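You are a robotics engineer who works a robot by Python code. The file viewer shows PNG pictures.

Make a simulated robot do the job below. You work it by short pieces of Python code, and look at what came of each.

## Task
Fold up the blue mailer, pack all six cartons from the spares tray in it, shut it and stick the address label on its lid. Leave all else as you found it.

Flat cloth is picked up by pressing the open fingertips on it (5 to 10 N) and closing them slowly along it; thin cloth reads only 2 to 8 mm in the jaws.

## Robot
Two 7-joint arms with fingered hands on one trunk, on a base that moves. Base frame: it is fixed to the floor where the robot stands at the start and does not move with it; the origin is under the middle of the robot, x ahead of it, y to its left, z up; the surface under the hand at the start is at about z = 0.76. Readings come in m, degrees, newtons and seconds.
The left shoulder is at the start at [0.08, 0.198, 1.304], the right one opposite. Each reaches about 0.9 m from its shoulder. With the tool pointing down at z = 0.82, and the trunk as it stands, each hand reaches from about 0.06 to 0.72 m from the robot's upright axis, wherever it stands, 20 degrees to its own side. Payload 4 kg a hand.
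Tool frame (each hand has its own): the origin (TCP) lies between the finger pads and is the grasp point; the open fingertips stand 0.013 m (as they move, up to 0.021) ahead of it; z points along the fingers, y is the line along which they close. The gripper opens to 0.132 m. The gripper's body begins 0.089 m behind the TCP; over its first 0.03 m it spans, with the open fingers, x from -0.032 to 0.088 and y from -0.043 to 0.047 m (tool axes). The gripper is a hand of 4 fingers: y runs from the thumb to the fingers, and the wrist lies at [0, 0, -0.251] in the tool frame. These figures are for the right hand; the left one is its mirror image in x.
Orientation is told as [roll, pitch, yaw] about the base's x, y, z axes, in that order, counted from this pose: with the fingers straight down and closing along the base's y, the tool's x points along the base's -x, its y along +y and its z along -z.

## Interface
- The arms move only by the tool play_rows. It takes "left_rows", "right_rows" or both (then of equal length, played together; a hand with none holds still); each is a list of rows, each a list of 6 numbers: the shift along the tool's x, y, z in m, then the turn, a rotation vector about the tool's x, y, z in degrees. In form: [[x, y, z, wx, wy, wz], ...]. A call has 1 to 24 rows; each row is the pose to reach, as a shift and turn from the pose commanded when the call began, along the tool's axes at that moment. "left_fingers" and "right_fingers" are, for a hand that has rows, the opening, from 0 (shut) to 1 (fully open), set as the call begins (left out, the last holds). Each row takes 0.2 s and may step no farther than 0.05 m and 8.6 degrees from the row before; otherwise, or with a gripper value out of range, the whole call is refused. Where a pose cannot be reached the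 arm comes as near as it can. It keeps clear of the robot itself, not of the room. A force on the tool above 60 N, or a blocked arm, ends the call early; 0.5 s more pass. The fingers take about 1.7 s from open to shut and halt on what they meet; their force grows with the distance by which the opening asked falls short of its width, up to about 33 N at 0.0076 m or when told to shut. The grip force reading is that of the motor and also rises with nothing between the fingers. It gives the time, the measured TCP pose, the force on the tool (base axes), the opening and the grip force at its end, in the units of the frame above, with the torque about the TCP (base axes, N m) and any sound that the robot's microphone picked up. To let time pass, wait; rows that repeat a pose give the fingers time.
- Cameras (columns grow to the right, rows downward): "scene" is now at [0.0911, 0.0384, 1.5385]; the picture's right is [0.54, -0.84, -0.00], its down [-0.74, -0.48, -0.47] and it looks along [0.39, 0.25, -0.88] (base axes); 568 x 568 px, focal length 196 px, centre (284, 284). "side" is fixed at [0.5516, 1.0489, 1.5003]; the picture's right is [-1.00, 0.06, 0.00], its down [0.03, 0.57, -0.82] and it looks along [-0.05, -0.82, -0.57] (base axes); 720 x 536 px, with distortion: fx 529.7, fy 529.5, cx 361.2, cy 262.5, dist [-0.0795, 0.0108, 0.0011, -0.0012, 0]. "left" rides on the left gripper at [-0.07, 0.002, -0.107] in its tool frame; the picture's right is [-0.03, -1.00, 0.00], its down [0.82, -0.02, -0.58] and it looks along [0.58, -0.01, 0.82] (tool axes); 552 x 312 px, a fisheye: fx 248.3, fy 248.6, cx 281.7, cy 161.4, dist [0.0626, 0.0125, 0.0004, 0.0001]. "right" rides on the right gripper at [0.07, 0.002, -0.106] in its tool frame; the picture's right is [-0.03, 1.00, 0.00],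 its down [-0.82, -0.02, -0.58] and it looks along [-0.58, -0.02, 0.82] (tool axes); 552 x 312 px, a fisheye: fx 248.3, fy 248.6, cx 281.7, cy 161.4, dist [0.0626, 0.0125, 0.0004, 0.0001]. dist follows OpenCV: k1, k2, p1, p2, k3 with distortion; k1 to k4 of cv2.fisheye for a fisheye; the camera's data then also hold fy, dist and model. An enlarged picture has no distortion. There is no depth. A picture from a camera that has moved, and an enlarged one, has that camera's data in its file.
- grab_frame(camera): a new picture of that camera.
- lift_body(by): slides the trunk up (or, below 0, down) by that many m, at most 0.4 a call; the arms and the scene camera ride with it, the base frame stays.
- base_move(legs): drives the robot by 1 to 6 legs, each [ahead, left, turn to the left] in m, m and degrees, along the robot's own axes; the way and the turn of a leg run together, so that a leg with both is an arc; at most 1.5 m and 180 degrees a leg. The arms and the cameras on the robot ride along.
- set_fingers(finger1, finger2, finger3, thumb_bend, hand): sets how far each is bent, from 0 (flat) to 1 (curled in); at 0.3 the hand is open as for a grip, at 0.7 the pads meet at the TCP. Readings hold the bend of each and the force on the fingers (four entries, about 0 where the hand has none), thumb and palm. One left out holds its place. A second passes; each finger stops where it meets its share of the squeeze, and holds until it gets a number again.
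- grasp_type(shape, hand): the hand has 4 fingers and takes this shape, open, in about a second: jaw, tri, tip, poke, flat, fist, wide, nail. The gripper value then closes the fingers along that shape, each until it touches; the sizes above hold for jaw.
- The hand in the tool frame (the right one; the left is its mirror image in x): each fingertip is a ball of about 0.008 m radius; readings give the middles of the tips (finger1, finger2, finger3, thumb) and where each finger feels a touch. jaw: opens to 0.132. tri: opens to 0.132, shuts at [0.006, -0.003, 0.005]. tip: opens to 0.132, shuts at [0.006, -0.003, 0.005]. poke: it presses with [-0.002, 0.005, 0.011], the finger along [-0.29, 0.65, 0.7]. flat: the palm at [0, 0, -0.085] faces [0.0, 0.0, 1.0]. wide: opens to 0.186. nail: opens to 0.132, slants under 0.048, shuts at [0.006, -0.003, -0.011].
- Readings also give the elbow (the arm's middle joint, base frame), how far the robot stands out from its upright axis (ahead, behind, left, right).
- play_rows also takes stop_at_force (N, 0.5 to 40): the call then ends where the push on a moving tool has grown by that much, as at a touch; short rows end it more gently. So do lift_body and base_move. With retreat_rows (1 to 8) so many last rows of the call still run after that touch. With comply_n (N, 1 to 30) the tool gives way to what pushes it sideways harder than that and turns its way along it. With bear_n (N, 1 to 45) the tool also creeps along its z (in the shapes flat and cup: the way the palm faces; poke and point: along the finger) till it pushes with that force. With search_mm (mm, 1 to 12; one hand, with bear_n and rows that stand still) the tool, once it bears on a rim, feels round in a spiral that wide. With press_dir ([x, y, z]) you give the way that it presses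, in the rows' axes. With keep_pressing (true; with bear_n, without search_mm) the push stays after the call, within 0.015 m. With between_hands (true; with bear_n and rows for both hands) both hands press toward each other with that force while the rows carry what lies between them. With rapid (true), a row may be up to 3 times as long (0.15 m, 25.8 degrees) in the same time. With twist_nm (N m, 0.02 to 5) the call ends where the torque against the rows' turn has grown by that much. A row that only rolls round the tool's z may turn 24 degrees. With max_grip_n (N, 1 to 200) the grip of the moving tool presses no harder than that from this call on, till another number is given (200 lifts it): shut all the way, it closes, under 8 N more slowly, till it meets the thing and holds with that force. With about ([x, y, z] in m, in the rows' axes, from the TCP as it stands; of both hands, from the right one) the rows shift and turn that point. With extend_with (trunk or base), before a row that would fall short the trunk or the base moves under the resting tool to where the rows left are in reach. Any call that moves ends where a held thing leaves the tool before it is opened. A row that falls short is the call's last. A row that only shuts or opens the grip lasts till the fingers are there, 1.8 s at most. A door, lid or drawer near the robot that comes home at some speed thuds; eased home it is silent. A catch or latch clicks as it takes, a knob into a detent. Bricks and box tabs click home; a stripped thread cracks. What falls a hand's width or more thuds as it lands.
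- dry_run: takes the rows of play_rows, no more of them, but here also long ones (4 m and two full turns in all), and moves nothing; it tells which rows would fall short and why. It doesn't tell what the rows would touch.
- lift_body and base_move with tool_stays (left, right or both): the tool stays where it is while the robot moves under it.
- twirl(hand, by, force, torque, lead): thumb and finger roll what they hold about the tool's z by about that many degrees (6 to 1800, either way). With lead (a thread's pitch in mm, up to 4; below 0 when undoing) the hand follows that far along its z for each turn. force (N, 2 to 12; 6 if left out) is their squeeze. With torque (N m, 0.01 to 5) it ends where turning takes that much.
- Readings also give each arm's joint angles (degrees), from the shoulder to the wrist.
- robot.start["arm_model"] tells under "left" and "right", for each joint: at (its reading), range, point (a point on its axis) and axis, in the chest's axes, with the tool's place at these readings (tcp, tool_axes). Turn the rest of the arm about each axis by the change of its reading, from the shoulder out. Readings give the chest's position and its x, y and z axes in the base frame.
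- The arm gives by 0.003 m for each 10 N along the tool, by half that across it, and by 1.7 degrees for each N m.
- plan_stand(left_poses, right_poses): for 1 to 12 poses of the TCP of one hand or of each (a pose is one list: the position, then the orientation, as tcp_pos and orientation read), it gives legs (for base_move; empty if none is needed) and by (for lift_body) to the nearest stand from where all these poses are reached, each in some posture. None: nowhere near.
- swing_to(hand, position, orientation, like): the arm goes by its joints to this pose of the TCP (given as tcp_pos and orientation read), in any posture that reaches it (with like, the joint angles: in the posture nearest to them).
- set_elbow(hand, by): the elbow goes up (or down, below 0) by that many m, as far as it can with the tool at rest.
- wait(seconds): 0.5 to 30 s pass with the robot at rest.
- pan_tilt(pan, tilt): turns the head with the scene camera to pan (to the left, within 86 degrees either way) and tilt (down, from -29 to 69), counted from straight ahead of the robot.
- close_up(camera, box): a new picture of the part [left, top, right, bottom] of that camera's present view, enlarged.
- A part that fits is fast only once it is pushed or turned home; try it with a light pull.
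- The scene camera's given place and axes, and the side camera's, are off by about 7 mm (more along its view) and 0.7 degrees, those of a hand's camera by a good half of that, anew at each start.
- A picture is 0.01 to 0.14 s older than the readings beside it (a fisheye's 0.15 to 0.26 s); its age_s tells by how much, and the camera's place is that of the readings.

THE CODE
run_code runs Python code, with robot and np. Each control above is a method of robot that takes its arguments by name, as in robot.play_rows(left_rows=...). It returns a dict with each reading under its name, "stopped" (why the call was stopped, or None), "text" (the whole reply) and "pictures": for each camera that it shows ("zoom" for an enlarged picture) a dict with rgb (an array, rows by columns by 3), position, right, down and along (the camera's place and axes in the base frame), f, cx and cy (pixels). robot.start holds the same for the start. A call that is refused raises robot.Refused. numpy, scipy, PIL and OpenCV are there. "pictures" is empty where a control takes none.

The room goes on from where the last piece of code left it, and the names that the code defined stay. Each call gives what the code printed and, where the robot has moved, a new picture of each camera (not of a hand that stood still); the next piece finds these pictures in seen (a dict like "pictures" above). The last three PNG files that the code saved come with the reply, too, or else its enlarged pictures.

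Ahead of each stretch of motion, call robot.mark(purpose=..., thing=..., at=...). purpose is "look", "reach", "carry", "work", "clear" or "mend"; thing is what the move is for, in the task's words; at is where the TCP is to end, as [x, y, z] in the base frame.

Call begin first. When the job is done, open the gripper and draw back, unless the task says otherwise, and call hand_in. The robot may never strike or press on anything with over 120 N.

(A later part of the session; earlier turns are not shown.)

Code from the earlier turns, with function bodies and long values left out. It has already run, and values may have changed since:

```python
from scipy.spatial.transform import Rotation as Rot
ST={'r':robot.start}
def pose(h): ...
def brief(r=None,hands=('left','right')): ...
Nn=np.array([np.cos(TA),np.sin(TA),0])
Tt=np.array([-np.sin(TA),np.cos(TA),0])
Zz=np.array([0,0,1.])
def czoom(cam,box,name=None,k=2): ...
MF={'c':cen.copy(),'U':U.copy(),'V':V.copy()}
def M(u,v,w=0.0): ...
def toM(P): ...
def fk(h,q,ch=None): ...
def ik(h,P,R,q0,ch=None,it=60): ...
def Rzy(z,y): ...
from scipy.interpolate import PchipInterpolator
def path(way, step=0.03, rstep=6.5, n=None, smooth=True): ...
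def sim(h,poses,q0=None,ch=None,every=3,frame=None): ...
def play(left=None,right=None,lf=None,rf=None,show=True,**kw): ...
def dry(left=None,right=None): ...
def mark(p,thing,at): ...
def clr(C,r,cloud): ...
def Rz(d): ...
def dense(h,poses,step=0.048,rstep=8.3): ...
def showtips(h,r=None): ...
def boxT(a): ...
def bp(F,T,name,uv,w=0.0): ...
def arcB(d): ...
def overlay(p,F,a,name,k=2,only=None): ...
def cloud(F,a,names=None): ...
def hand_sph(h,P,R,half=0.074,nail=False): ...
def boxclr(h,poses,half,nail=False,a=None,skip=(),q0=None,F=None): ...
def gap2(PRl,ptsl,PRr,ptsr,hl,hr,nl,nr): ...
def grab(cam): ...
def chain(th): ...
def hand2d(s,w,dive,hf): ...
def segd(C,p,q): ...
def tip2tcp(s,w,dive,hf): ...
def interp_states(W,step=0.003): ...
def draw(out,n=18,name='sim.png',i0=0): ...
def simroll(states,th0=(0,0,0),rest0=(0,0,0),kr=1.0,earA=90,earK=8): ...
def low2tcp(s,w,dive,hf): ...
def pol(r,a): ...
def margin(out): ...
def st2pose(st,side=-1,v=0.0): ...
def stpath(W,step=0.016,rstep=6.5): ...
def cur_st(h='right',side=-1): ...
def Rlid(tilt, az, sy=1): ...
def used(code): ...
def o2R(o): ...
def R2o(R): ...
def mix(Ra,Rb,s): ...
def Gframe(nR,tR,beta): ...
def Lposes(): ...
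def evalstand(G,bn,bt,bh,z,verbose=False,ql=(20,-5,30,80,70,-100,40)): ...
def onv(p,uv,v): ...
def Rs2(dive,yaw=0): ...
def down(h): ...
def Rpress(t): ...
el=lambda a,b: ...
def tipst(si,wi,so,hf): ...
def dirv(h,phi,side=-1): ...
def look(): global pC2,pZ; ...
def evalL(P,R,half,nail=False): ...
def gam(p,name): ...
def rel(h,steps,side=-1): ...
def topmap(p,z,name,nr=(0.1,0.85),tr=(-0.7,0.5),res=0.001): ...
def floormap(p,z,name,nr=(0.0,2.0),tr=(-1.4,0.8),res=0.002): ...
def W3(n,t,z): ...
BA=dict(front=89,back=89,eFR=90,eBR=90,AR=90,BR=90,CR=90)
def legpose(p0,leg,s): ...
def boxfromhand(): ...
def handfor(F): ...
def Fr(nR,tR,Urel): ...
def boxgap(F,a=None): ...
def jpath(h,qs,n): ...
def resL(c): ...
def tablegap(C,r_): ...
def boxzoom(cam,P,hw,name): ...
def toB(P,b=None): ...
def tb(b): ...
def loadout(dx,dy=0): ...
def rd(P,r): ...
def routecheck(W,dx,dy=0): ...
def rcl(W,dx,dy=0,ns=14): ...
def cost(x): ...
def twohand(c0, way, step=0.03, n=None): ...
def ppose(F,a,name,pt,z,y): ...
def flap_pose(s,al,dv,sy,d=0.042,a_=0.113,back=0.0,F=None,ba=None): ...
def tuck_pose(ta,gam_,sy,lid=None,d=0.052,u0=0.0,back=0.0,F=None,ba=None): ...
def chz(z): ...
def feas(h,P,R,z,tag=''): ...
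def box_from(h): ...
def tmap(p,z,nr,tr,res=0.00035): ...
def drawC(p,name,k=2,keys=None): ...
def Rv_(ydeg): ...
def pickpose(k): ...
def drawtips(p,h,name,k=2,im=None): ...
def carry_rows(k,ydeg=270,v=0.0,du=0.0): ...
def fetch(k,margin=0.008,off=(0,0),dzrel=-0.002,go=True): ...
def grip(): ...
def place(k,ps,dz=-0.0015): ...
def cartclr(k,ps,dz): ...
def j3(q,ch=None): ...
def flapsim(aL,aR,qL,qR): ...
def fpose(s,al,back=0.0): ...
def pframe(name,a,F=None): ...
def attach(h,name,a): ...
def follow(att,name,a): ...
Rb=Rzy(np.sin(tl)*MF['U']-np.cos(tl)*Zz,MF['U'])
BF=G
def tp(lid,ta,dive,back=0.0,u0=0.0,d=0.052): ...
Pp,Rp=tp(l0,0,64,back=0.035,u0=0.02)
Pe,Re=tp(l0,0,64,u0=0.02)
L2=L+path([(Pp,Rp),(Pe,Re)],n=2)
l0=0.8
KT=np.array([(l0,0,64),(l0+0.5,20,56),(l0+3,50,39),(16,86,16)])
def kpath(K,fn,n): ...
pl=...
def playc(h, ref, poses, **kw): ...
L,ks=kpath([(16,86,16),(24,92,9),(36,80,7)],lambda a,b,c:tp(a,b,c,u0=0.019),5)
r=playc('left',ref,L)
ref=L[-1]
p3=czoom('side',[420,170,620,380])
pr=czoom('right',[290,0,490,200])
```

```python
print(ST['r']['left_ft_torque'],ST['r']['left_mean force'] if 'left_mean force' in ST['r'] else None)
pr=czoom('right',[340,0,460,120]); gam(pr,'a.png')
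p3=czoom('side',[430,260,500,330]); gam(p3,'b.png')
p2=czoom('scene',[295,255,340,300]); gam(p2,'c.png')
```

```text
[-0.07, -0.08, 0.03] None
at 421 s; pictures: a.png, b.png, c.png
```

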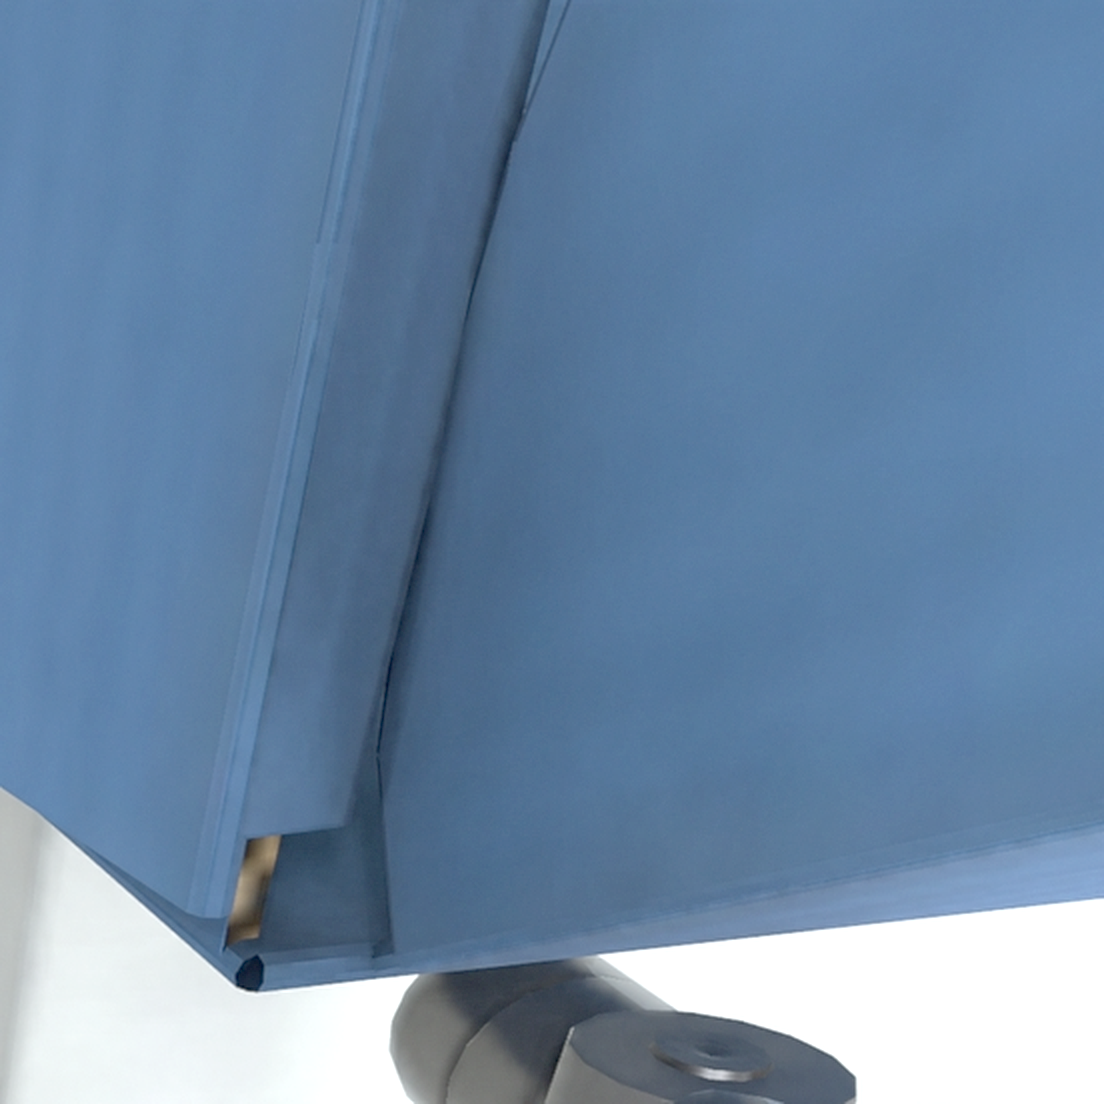

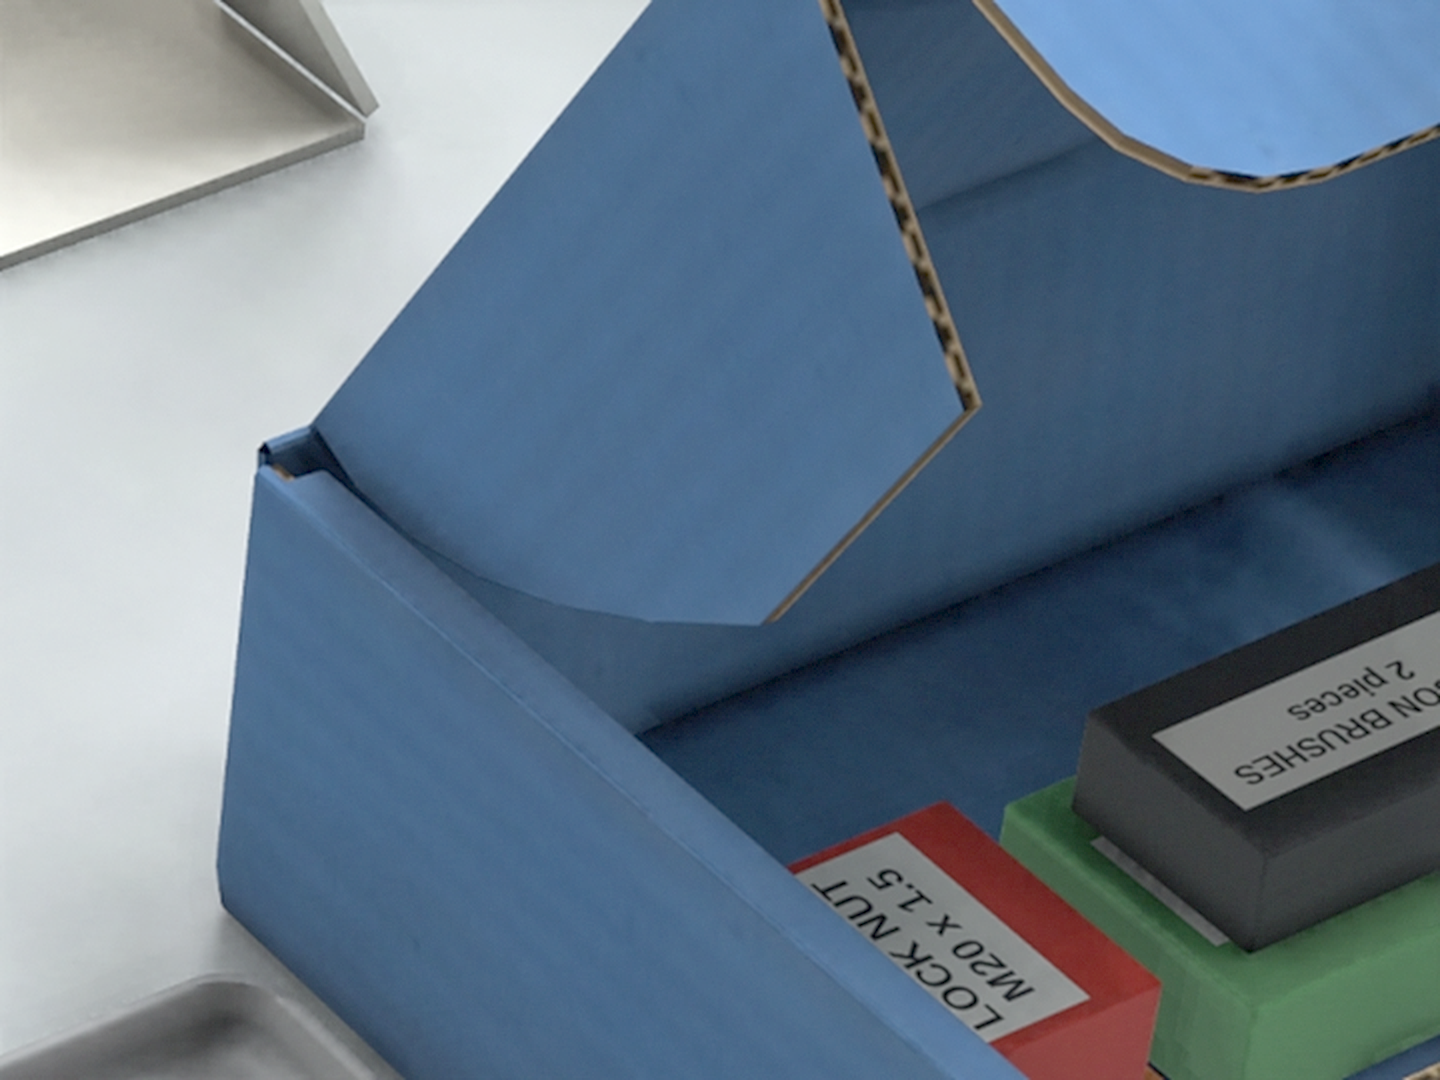

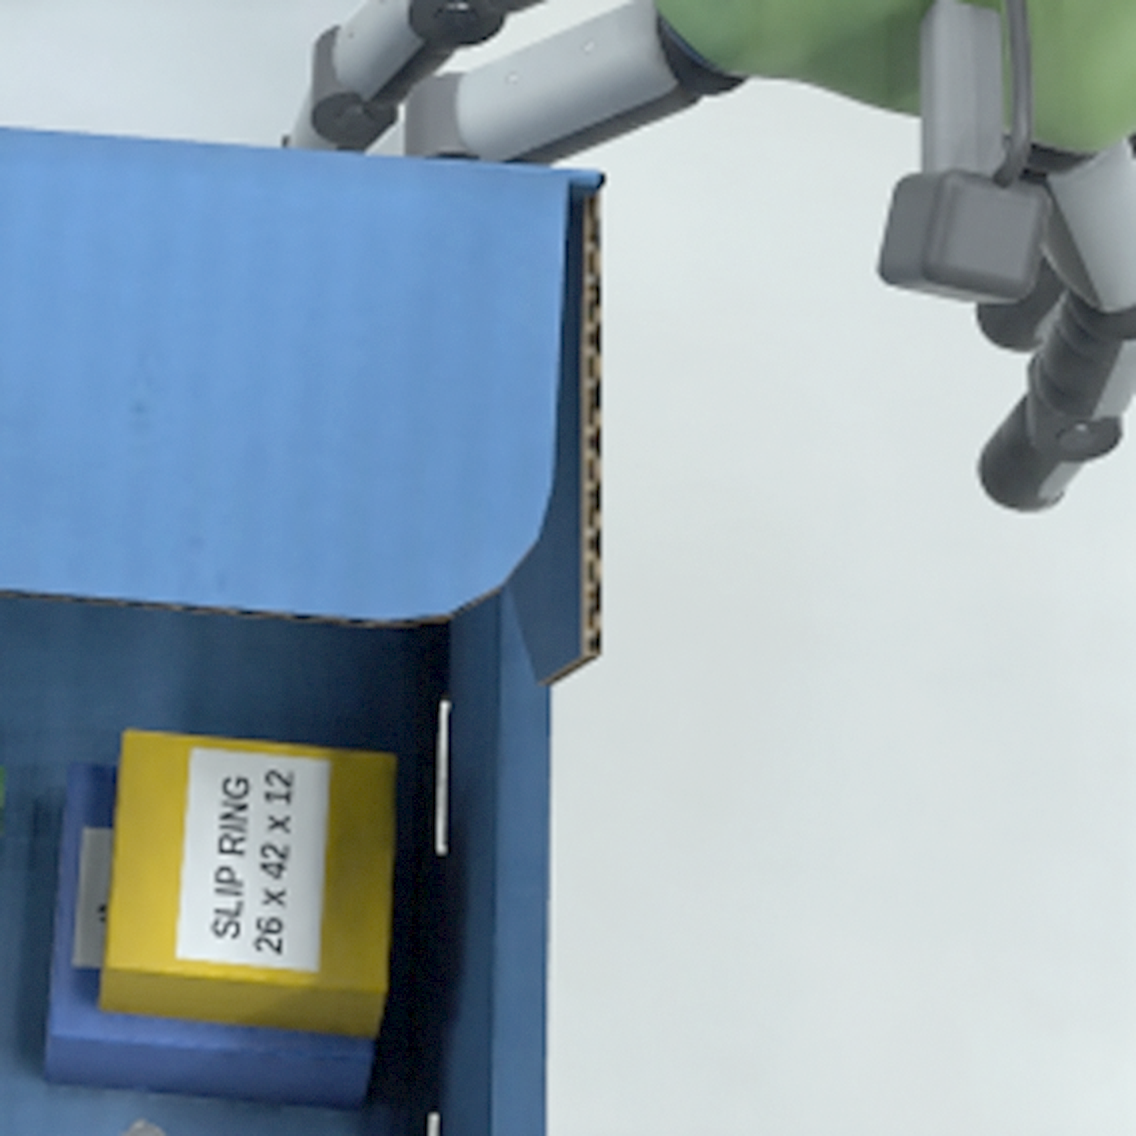

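```python
Pr,Rr=pose('right'); tipl=np.array([0.018,0.0675,0.005])
for sg in (1,-1):
    Rq=Rz(12*sg)@Rb; a_,b_=[toM(MF['c']+Rq@np.array([x,0.0675,0.005])) for x in (0.018,-0.018)]
    if a_[0]>b_[0]: break
print(sg,a_,b_)
def rp(u,v,w): return (M(u,v,w)-Rq@tipl,Rq)
Rr_=path([(Pr,Rr),(Pr-0.04*MF['U']+0.03*Zz,mix(Rr,Rq,.2)),(rp(-0.143,0.07,0.108)[0],mix(Rr,Rq,.6)),rp(-0.14,0.012,0.115),rp(-0.13,0.005,0.115)],n=7)+[rp(-0.124,0.005,0.115),rp(-0.1205,0.005,0.115)]
boxclr('right',Rr_,0.0675,a=dict(BA,lid=33,tuck=75))
Lk,ks=kpath([(36,80,7),(32,79,7)],lambda a,b,c:tp(a,b,c,u0=0.019),2)
def shifted(h,ref,poses):
    P0,R0_=pose(h); return [(P0+R0_@(ref[1].T@(P-ref[0])),R0_@ref[1].T@R) for P,R in poses]
L=shifted('left',ref,Lk); dry(L+[L[-1]]*7,Rr_)
mark('work','mailer dust flaps',Rr_[-1][0]); r=play(left=L,right=Rr_); ref=Lk[-1]; showtips('left'); showtips('right'); print(toM(pose('left')[0])-toM(ref[0]))
p2=czoom('scene',[295,255,340,300]); gam(p2,'c.png')
```

```text
-1 [ 0.06935062 -0.00348457  0.0091433 ] [0.06177513 0.03170935 0.0091433 ]
back13 back13 lid18 lid19 dR20 dR16 dR1 dR-4 dR-6 | q [   7  -11   82   27   52 -119  -38] err 0.000
every row is in reach
left fingertips at the last pose, as now bent (base frame): [[0.176, 0.231, 0.973], [0.208, 0.247, 0.974], [0.208, 0.248, 0.959], [0.175, 0.232, 0.959]]
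right fingertips at the last pose, as now bent (base frame): [[0.083, 0.141, 0.876], [0.092, 0.105, 0.876], [-0.036, 0.071, 0.847], [-0.044, 0.106, 0.847]]
t 424.0 stopped: None | base [-0.096, 0.6703, -57.6] chest z 1.2869
  left [0.1885, 0.2444, 0.9696] [83.4, -0.2, -153.2] F [-1.0, 1.4, 3.4] open 0.0008 grip 8.4 ff [9.1, 9.3, 7.4, 0.1, 7.5, 0.0] elbow [0.1272, 0.7712, 0.9964] q [-42.1, -42.0, 46.8, 91.9, -59.2, -44.8, 82.5]
  right [0.0231, 0.1053, 0.8672] [12.3, 0.1, -74.8] F [-0.5, -0.7, 0.0] open 0.1183 grip 0.0 ff [0.5, 0.0, 0.0, 0.0, 0.1, 0.0] elbow [-0.1586, 0.3732, 1.1038] q [7.6, -10.6, 82.0, 27.1, 52.2, -118.5, -38.6]
  TEXT: left joints allow a turn about the tool's z of: [280.0, -90.0] | right joints allow a turn about the tool's z of: [210.0, -160.0] | stops so far: 6
  tips [[0.0021, -0.0356, 0.2139], [0.0373, -0.0351, 0.2136], [0.0376, -0.0361, 0.1992], [0.0013, -0.0358, 0.1996]] F(uvw) [-0.3 -1.7  3.4] ff [9.1, 9.3, 7.4, 0.1, 7.5, 0.0]
  touch [[-0.0188, 0.0036, 0.0056], [0.0169, 0.003, 0.006], [0.0179, -0.0016, 0.0028], [-0.0185, 0.0, 0.0034]]
  tips [[-0.1214, 0.0053, 0.1134], [-0.1298, 0.0405, 0.1136], [-0.2585, 0.0134, 0.0844], [-0.252, -0.0219, 0.085]] F(uvw) [-0.8  0.4  0. ] ff [0.5, 0.0, 0.0, 0.0, 0.1, 0.0]
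  touch [[0.0234, 0.0743, 0.0053], None, None, None]
[0.00054813 0.00141893 0.00447046]
at 424 s; pictures: scene, right, left, side, c.png
```

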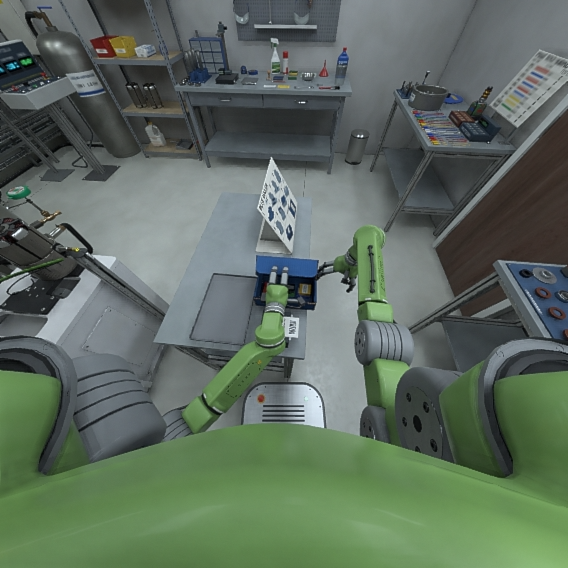

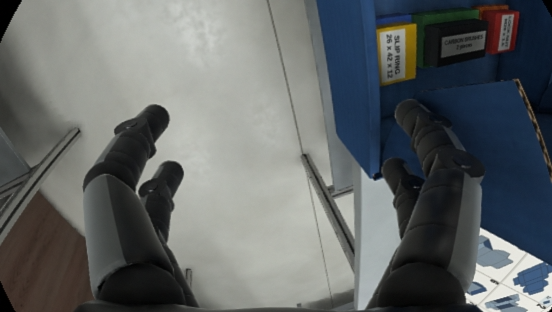

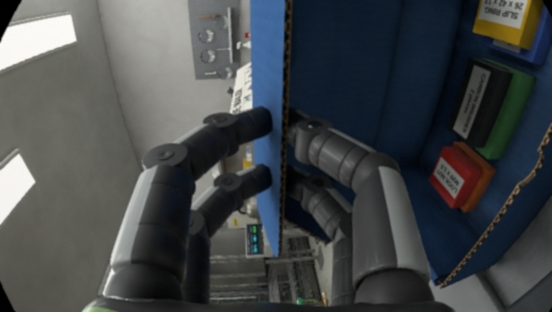

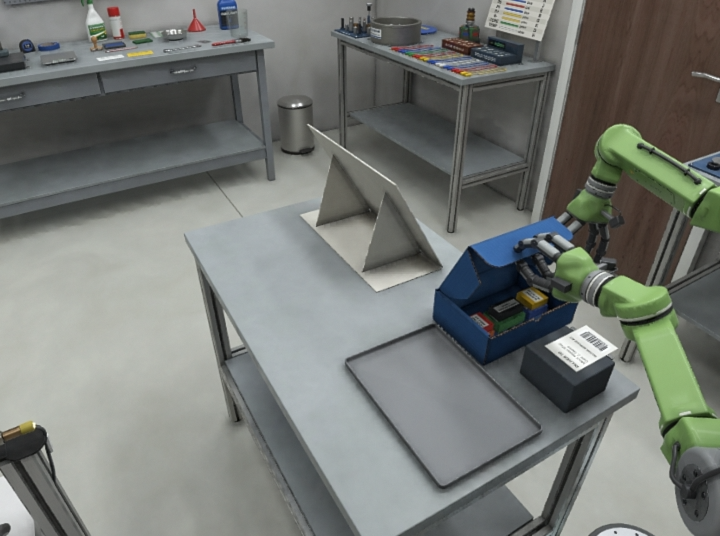

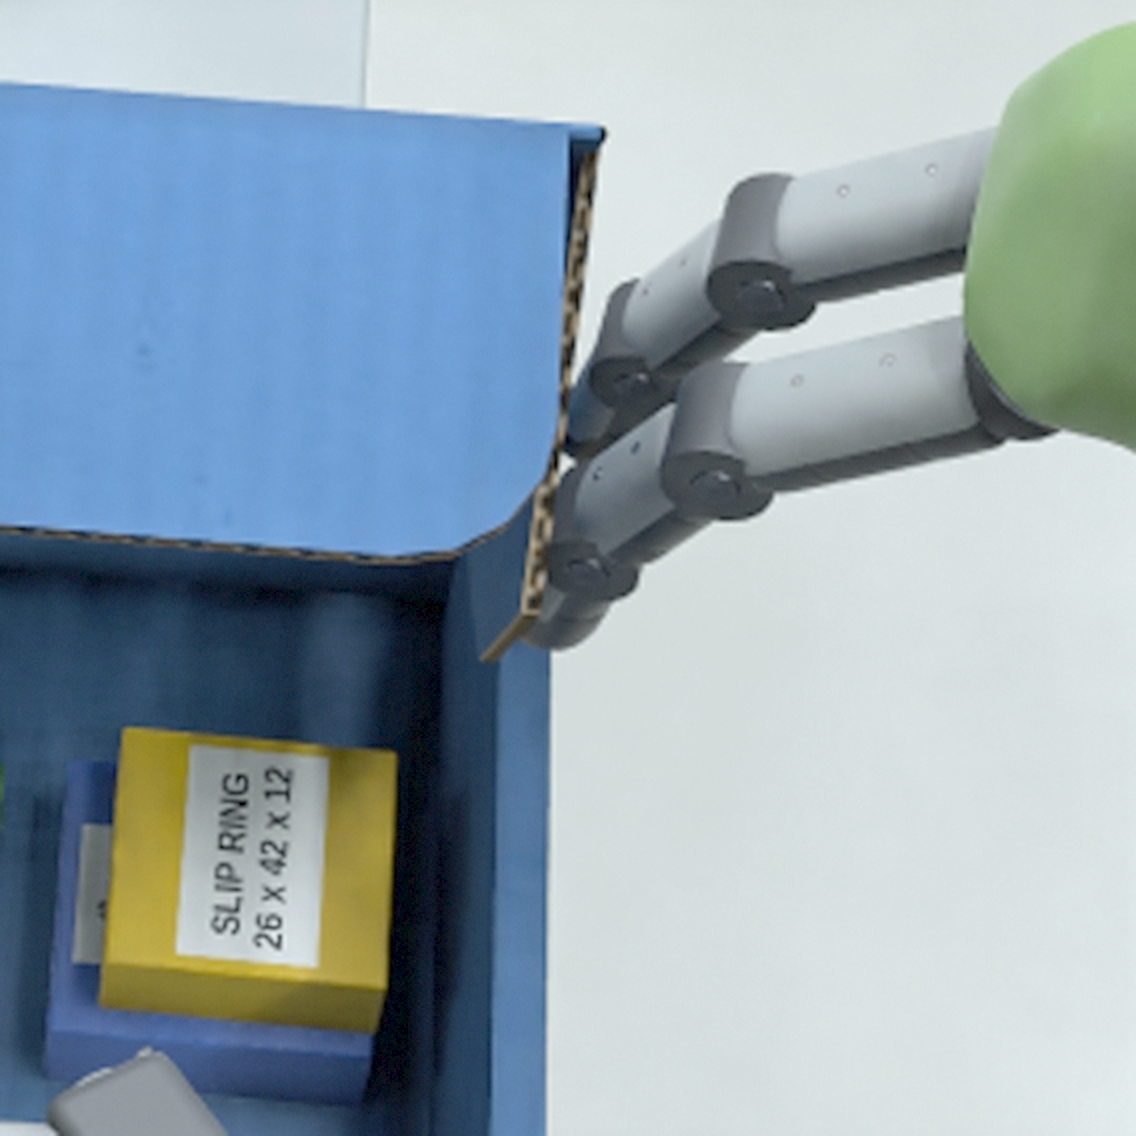

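```python
Lk,ks=kpath([(32,79,7),(43,74,5),(54,68,2)],lambda a,b,c:tp(a,b,c,u0=0.019),4)
sim('left',Lk,every=1); 
mark('work','mailer lid',Lk[-1][0]); r=playc('left',ref,Lk,stop_at_force=4.5); showtips('left'); showtips('right')
if not r['stopped']: ref=Lk[-1]
print(toM(pose('left')[0])-toM(ref[0]))
p2=czoom('scene',[245,250,335,340]); gam(p2,'b.png')
p3=czoom('side',[420,220,600,380]); overlay(p3,BF,dict(BA,lid=53,tuck=66,dR=90),'c.png',only=['tuck','lid','dL','front','AL'])
```

```text
0 q [-44 -42  44  92 -63 -46  88] err 0.000 tcp [ 0.019 -0.054  0.191] wrist [ 0.019 -0.304  0.218] elbow [ 0.209 -0.544  0.232]
1 q [-46 -42  40  93 -68 -47  94] err 0.000 tcp [ 0.019 -0.065  0.18 ] wrist [ 0.019 -0.316  0.201] elbow [ 0.217 -0.549  0.23 ]
2 q [-48 -41  37  93 -73 -49 101] err 0.000 tcp [ 0.019 -0.076  0.167] wrist [ 0.019 -0.327  0.183] elbow [ 0.223 -0.552  0.227]
3 q [-49 -40  33  92 -78 -51 108] err 0.000 tcp [ 0.019 -0.085  0.154] wrist [ 0.019 -0.337  0.163] elbow [ 0.228 -0.554  0.224]
t 427.1 stopped: None | base [-0.096, 0.6703, -57.6] chest z 1.2868
  left [0.1685, 0.2847, 0.9214] [88.7, -0.3, -153.3] F [0.3, 2.8, 4.1] open 0.001 grip 8.4 ff [10.2, 10.9, 8.0, 0.1, 8.4, 0.0] elbow [0.1414, 0.7959, 0.986] q [-49.6, -39.5, 32.6, 92.5, -79.3, -51.1, 108.7]
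  right [0.0228, 0.1056, 0.8676] [12.2, 0.0, -74.9] F [-1.2, 0.3, -0.7] open 0.1194 grip 0.1 ff [1.2, 0.0, 0.0, 0.1, 0.1, 0.0] elbow [-0.1586, 0.3732, 1.1038] q [7.6, -10.7, 82.0, 27.2, 52.1, -118.5, -38.6]
  TEXT: left joints allow a turn about the tool's z of: [300.0, -70.0] | stops so far: 6
  tips [[0.0025, -0.0813, 0.1661], [0.0377, -0.0808, 0.1658], [0.0379, -0.0795, 0.1507], [0.0017, -0.0796, 0.1508]] F(uvw) [ 1.5 -2.4  4.1] ff [10.2, 10.9, 8.0, 0.1, 8.4, 0.0]
  touch [[-0.0183, 0.0035, 0.0081], [0.0192, 0.0032, 0.0076], [0.0181, -0.0021, 0.0013], [-0.0176, -0.0023, 0.0034]]
  tips [[-0.1219, 0.0048, 0.112], [-0.13, 0.0402, 0.1139], [-0.2587, 0.0129, 0.085], [-0.2521, -0.0224, 0.0855]] F(uvw) [-0.9 -0.8 -0.7] ff [1.2, 0.0, 0.0, 0.1, 0.1, 0.0]
  touch [[0.0227, 0.0759, 0.0049], None, None, None]
[0.00098264 0.00051647 0.00395748]
at 427 s; pictures: scene, left, side, b.png, c.png
```

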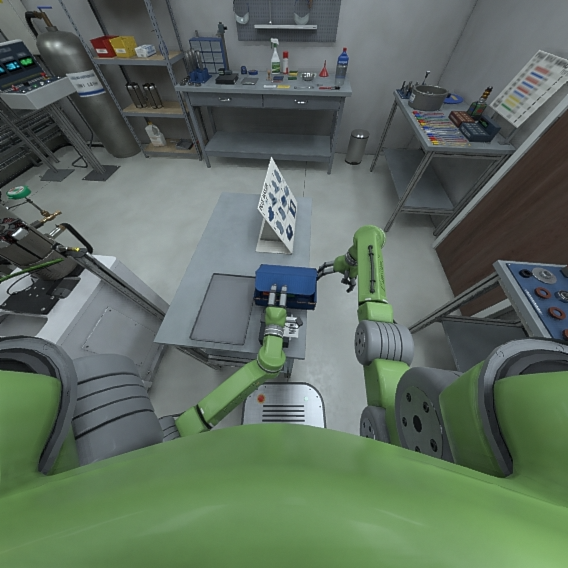

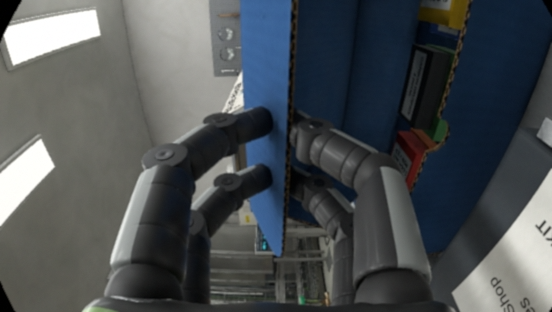

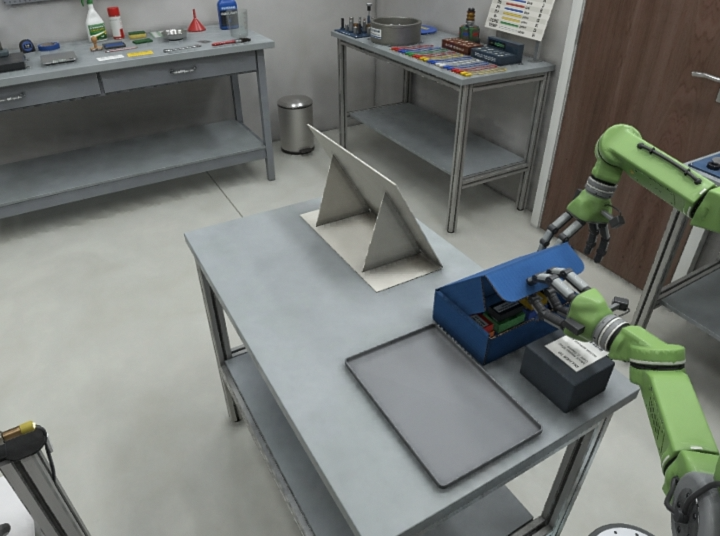

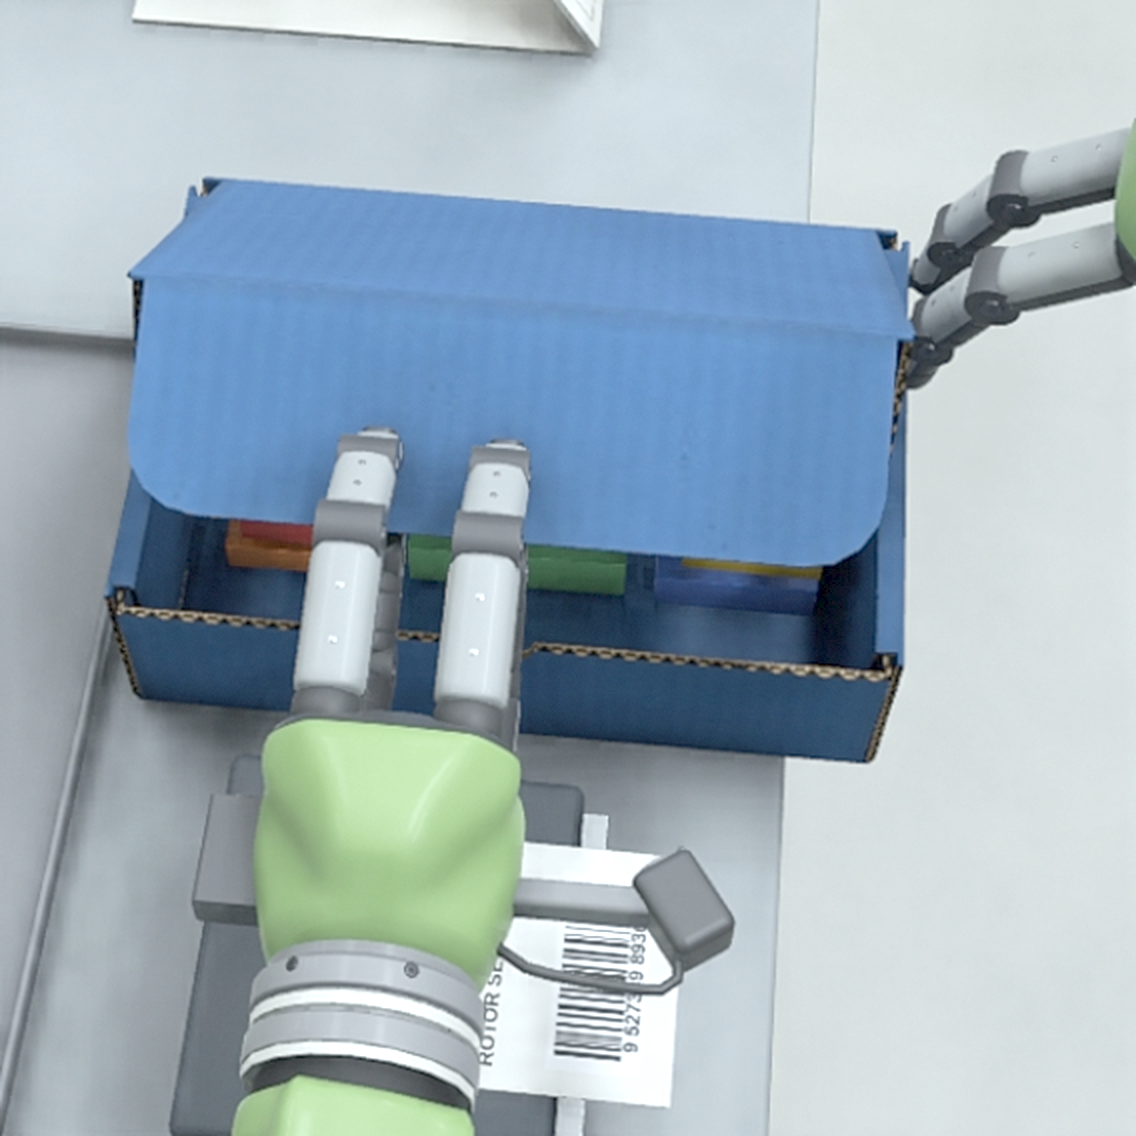

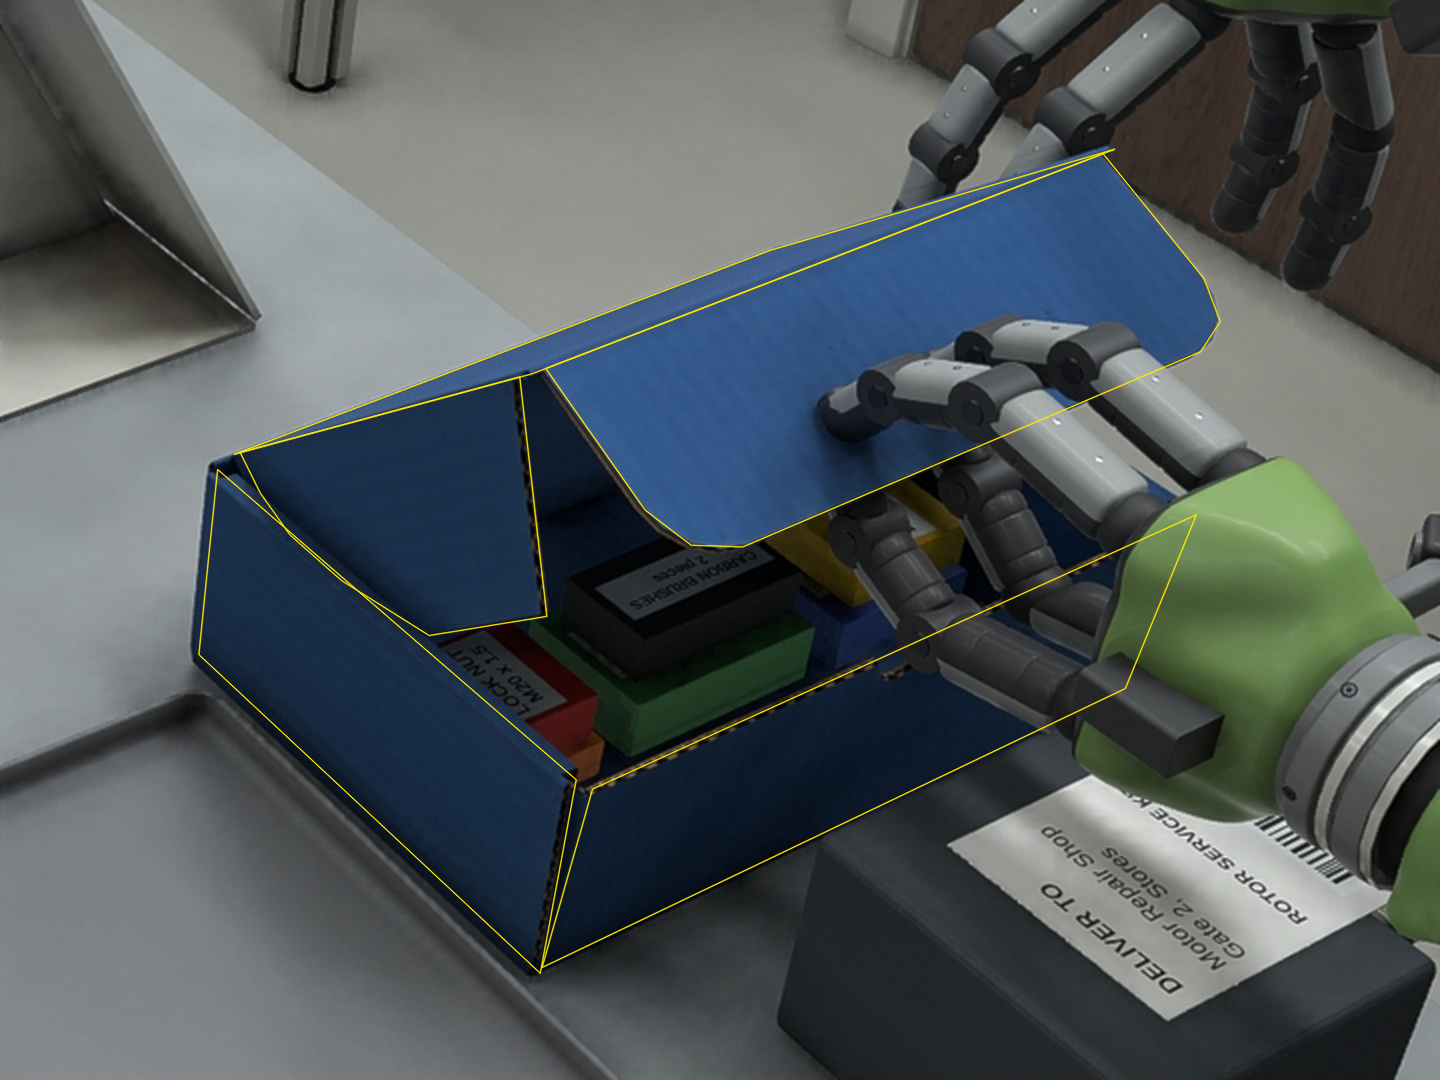

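```python
BA.update(lid=53,tuck=66,dR=88,dL=88)
def lidpt(lid,a_,u,gap=0.0):
    c,Q=pframe('lid',dict(BA,lid=lid)); return c+Q@np.array([u,0.157+a_,-0.0028-0.008-gap])
def rlid(lid,a_=0.06,u=-0.085,gap=0.0,R=None): R=Rb if R is None else R; return (lidpt(lid,a_,u,gap)-R@tipl,R)
Pr,Rr=pose('right'); print('lid point',toM(lidpt(53,0.06,-0.085)))
Rr_=path([(Pr,Rr),(Pr-0.008*MF['U']+0.012*MF['V']+0.016*Zz,mix(Rr,Rb,.3)),rlid(53,0.06,-0.118,0.016),rlid(53,0.06,-0.09,0.008)],n=5)+[rlid(53,0.06,-0.085,0.0005)]
boxclr('right',Rr_,0.0675)
def lpush(lid,ta,dive,gap=0.0,d=0.05,u0=-0.02):
    c,Q=pframe('tuck',dict(BA,lid=lid,tuck=ta)); nrm=-Q[:,2]; g=np.radians(dive); R=Rzy(np.cos(g)*MF['V']-np.sin(g)*Zz,np.sin(g)*MF['V']+np.cos(g)*Zz)
    pt=c+Q@np.array([u0,0.317+d,-0.0028])+nrm*(0.008+0.009*abs(R[:,1]@nrm)+gap); return pt-0.005*R[:,2],R
KP=[(53,55,42),(58,72,40),(63.5,88,36),(66.5,97,33)]
q=np.array(ST['r']['left_joint angles'])
for k in KP:
    pp=lpush(*k); q,e=ik('left',*pp,q); pts=fk('left',q)[2]; a=dict(BA,lid=k[0],tuck=k[1]); C,r_=hand_sph('left',*pp,0.009); d={n:round(clr(C,r_,c),3) for n,c in cloud(MF,a,['tuck','front','lid']).items()}
    X=np.stack([C@Nn,C@Tt,C[:,2]],1); dd=(np.linalg.norm(X-np.clip(X,(0.198,0.226,0.76),(0.338,0.343,0.837)),axis=1)-r_).min()
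    pr_=rlid(k[0]); qr,_=ik('right',*pr_,ST['r']['right_joint angles'])
    print(k,toM(pp[0]).round(3),np.round(q).astype(int),d,'disp %.3f'%dd,'tip',toM(bp(MF,boxT(a),'tuck',(0,0.385),-0.0028)).round(3),'gap %.3f'%gap2(pp,pts,pr_,fk('right',qr)[2],0.009,0.0675,False,False))
```

```text
lid point [-0.085       0.04871495  0.12066465]
dR8 lid10 lid15 dR17 lid9 lid2 | q [   3   14   64   18   51 -117  -47] err 0.000
(53, 55, 42) [-0.02  -0.088  0.186] [-46 -44  69  88  -3 -90  65] {'tuck': np.float64(0.002), 'front': np.float64(0.094), 'lid': np.float64(0.039)} disp 0.099 tip [ 0.    -0.099  0.165] gap 0.076
(58, 72, 40) [-0.02  -0.092  0.153] [-48 -44  64  87 -10 -82  67] {'tuck': np.float64(0.002), 'front': np.float64(0.061), 'lid': np.float64(0.036)} disp 0.064 tip [-0.    -0.097  0.131] gap 0.082
(63.5, 88, 36) [-0.02  -0.089  0.123] [-49 -43  58  86 -18 -73  70] {'tuck': np.float64(0.001), 'front': np.float64(0.031), 'lid': np.float64(0.03)} disp 0.032 tip [ 0.    -0.088  0.1  ] gap 0.095
(66.5, 97, 33) [-0.02  -0.086  0.109] [-49 -42  55  85 -24 -68  73] {'tuck': np.float64(0.001), 'front': np.float64(0.017), 'lid': np.float64(0.027)} disp 0.016 tip [-0.    -0.08   0.086] gap 0.105
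at 427 s; pictures: none, as the robot has not moved
```

```python
import inspect
p=czoom('side',[420,220,600,380]); gam(p,'a.png')
p2=czoom('scene',[245,250,335,340]); gam(p2,'b.png')
p3=grab('left'); gam(p3,'c.png')
brief()
print(ref)
print(Rb, tipl)
```

```text
t 427.1 stopped: None | base [-0.096, 0.6703, -57.6] chest z 1.2868
  left [0.1685, 0.2847, 0.9214] [88.7, -0.3, -153.3] F [0.3, 2.8, 4.1] open 0.001 grip 8.4 ff [10.2, 10.9, 8.0, 0.1, 8.4, 0.0] elbow [0.1414, 0.7959, 0.986] q [-49.6, -39.5, 32.6, 92.5, -79.3, -51.1, 108.7]
  right [0.0228, 0.1056, 0.8676] [12.2, 0.0, -74.9] F [-1.2, 0.3, -0.7] open 0.1194 grip 0.1 ff [1.2, 0.0, 0.0, 0.1, 0.1, 0.0] elbow [-0.1586, 0.3732, 1.1038] q [7.6, -10.7, 82.0, 27.2, 52.1, -118.5, -38.6]
(array([0.16739   , 0.28471509, 0.91744252]), array([[ 0.89142169,  0.01581557,  0.4528987 ],
       [ 0.45317477, -0.03111017, -0.89087866],
       [ 0.        ,  0.99939083, -0.0348995 ]]))
[[-0.45087754  0.87308068  0.18557903]
 [ 0.89258582  0.44102478  0.09374271]
 [ 0.          0.20791169 -0.9781476 ]] [0.018  0.0675 0.005 ]
at 427 s; pictures: a.png, b.png, c.png
```

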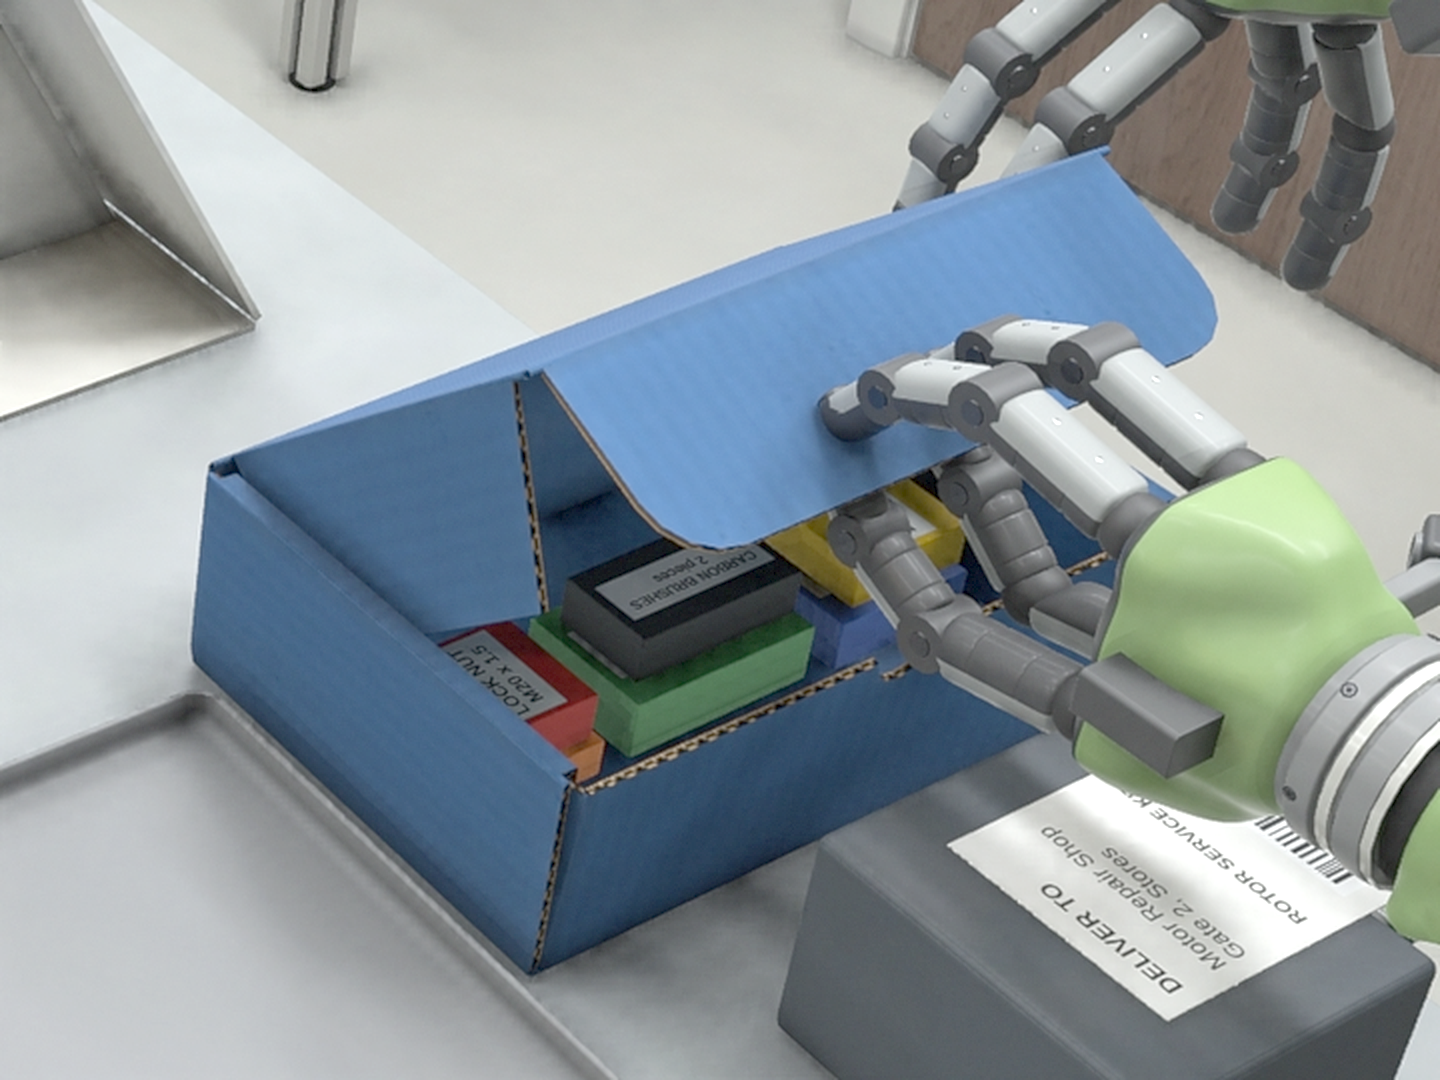

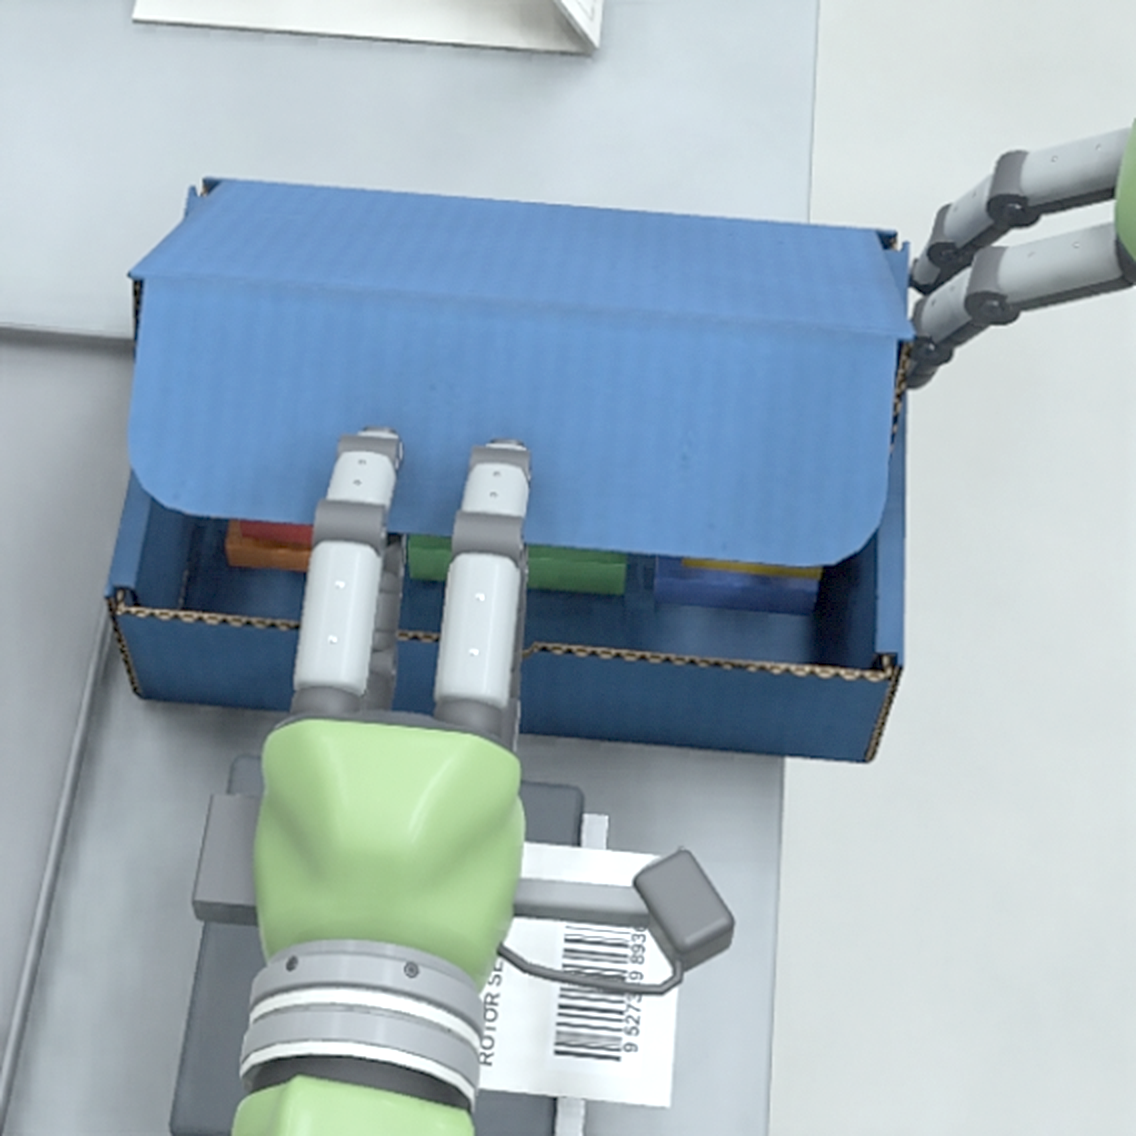

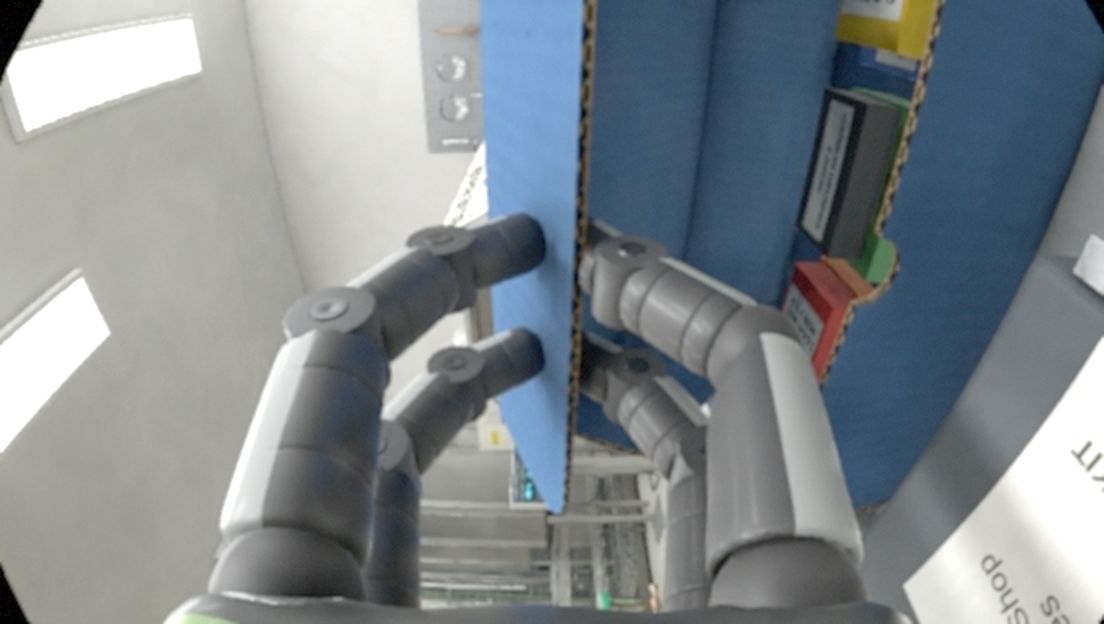

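```python
mark('reach','mailer lid',Rr_[-1][0])
r=play(right=dense('right',Rr_))
p=czoom('side',[420,220,600,380]); gam(p,'a.png')
p2=czoom('scene',[245,250,335,340]); gam(p2,'b.png')
```

```text
t 428.8 stopped: None | base [-0.096, 0.6703, -57.6] chest z 1.2868
  left [0.1681, 0.2846, 0.921] [88.6, -0.2, -153.4] F [-1.2, 2.8, 4.4] open 0.0006 grip 9.0 ff [10.0, 10.2, 7.7, 0.0, 8.2, 0.0] elbow [0.1414, 0.7959, 0.986] q [-49.7, -39.6, 32.6, 92.6, -79.2, -51.1, 108.6]
  right [0.0846, 0.0701, 0.875] [12.0, 0.1, -63.5] F [-1.1, -0.1, 0.8] open 0.1195 grip 0.0 ff [0.0, 0.0, 0.0, 0.0, 0.0, 0.0] elbow [-0.114, 0.3124, 1.1235] q [3.0, 12.7, 65.4, 18.1, 51.4, -117.3, -46.4]
  TEXT: right joints allow a turn about the tool's z of: [220.0, -140.0] | stops so far: 6
at 429 s; pictures: scene, right, side, a.png, b.png
```

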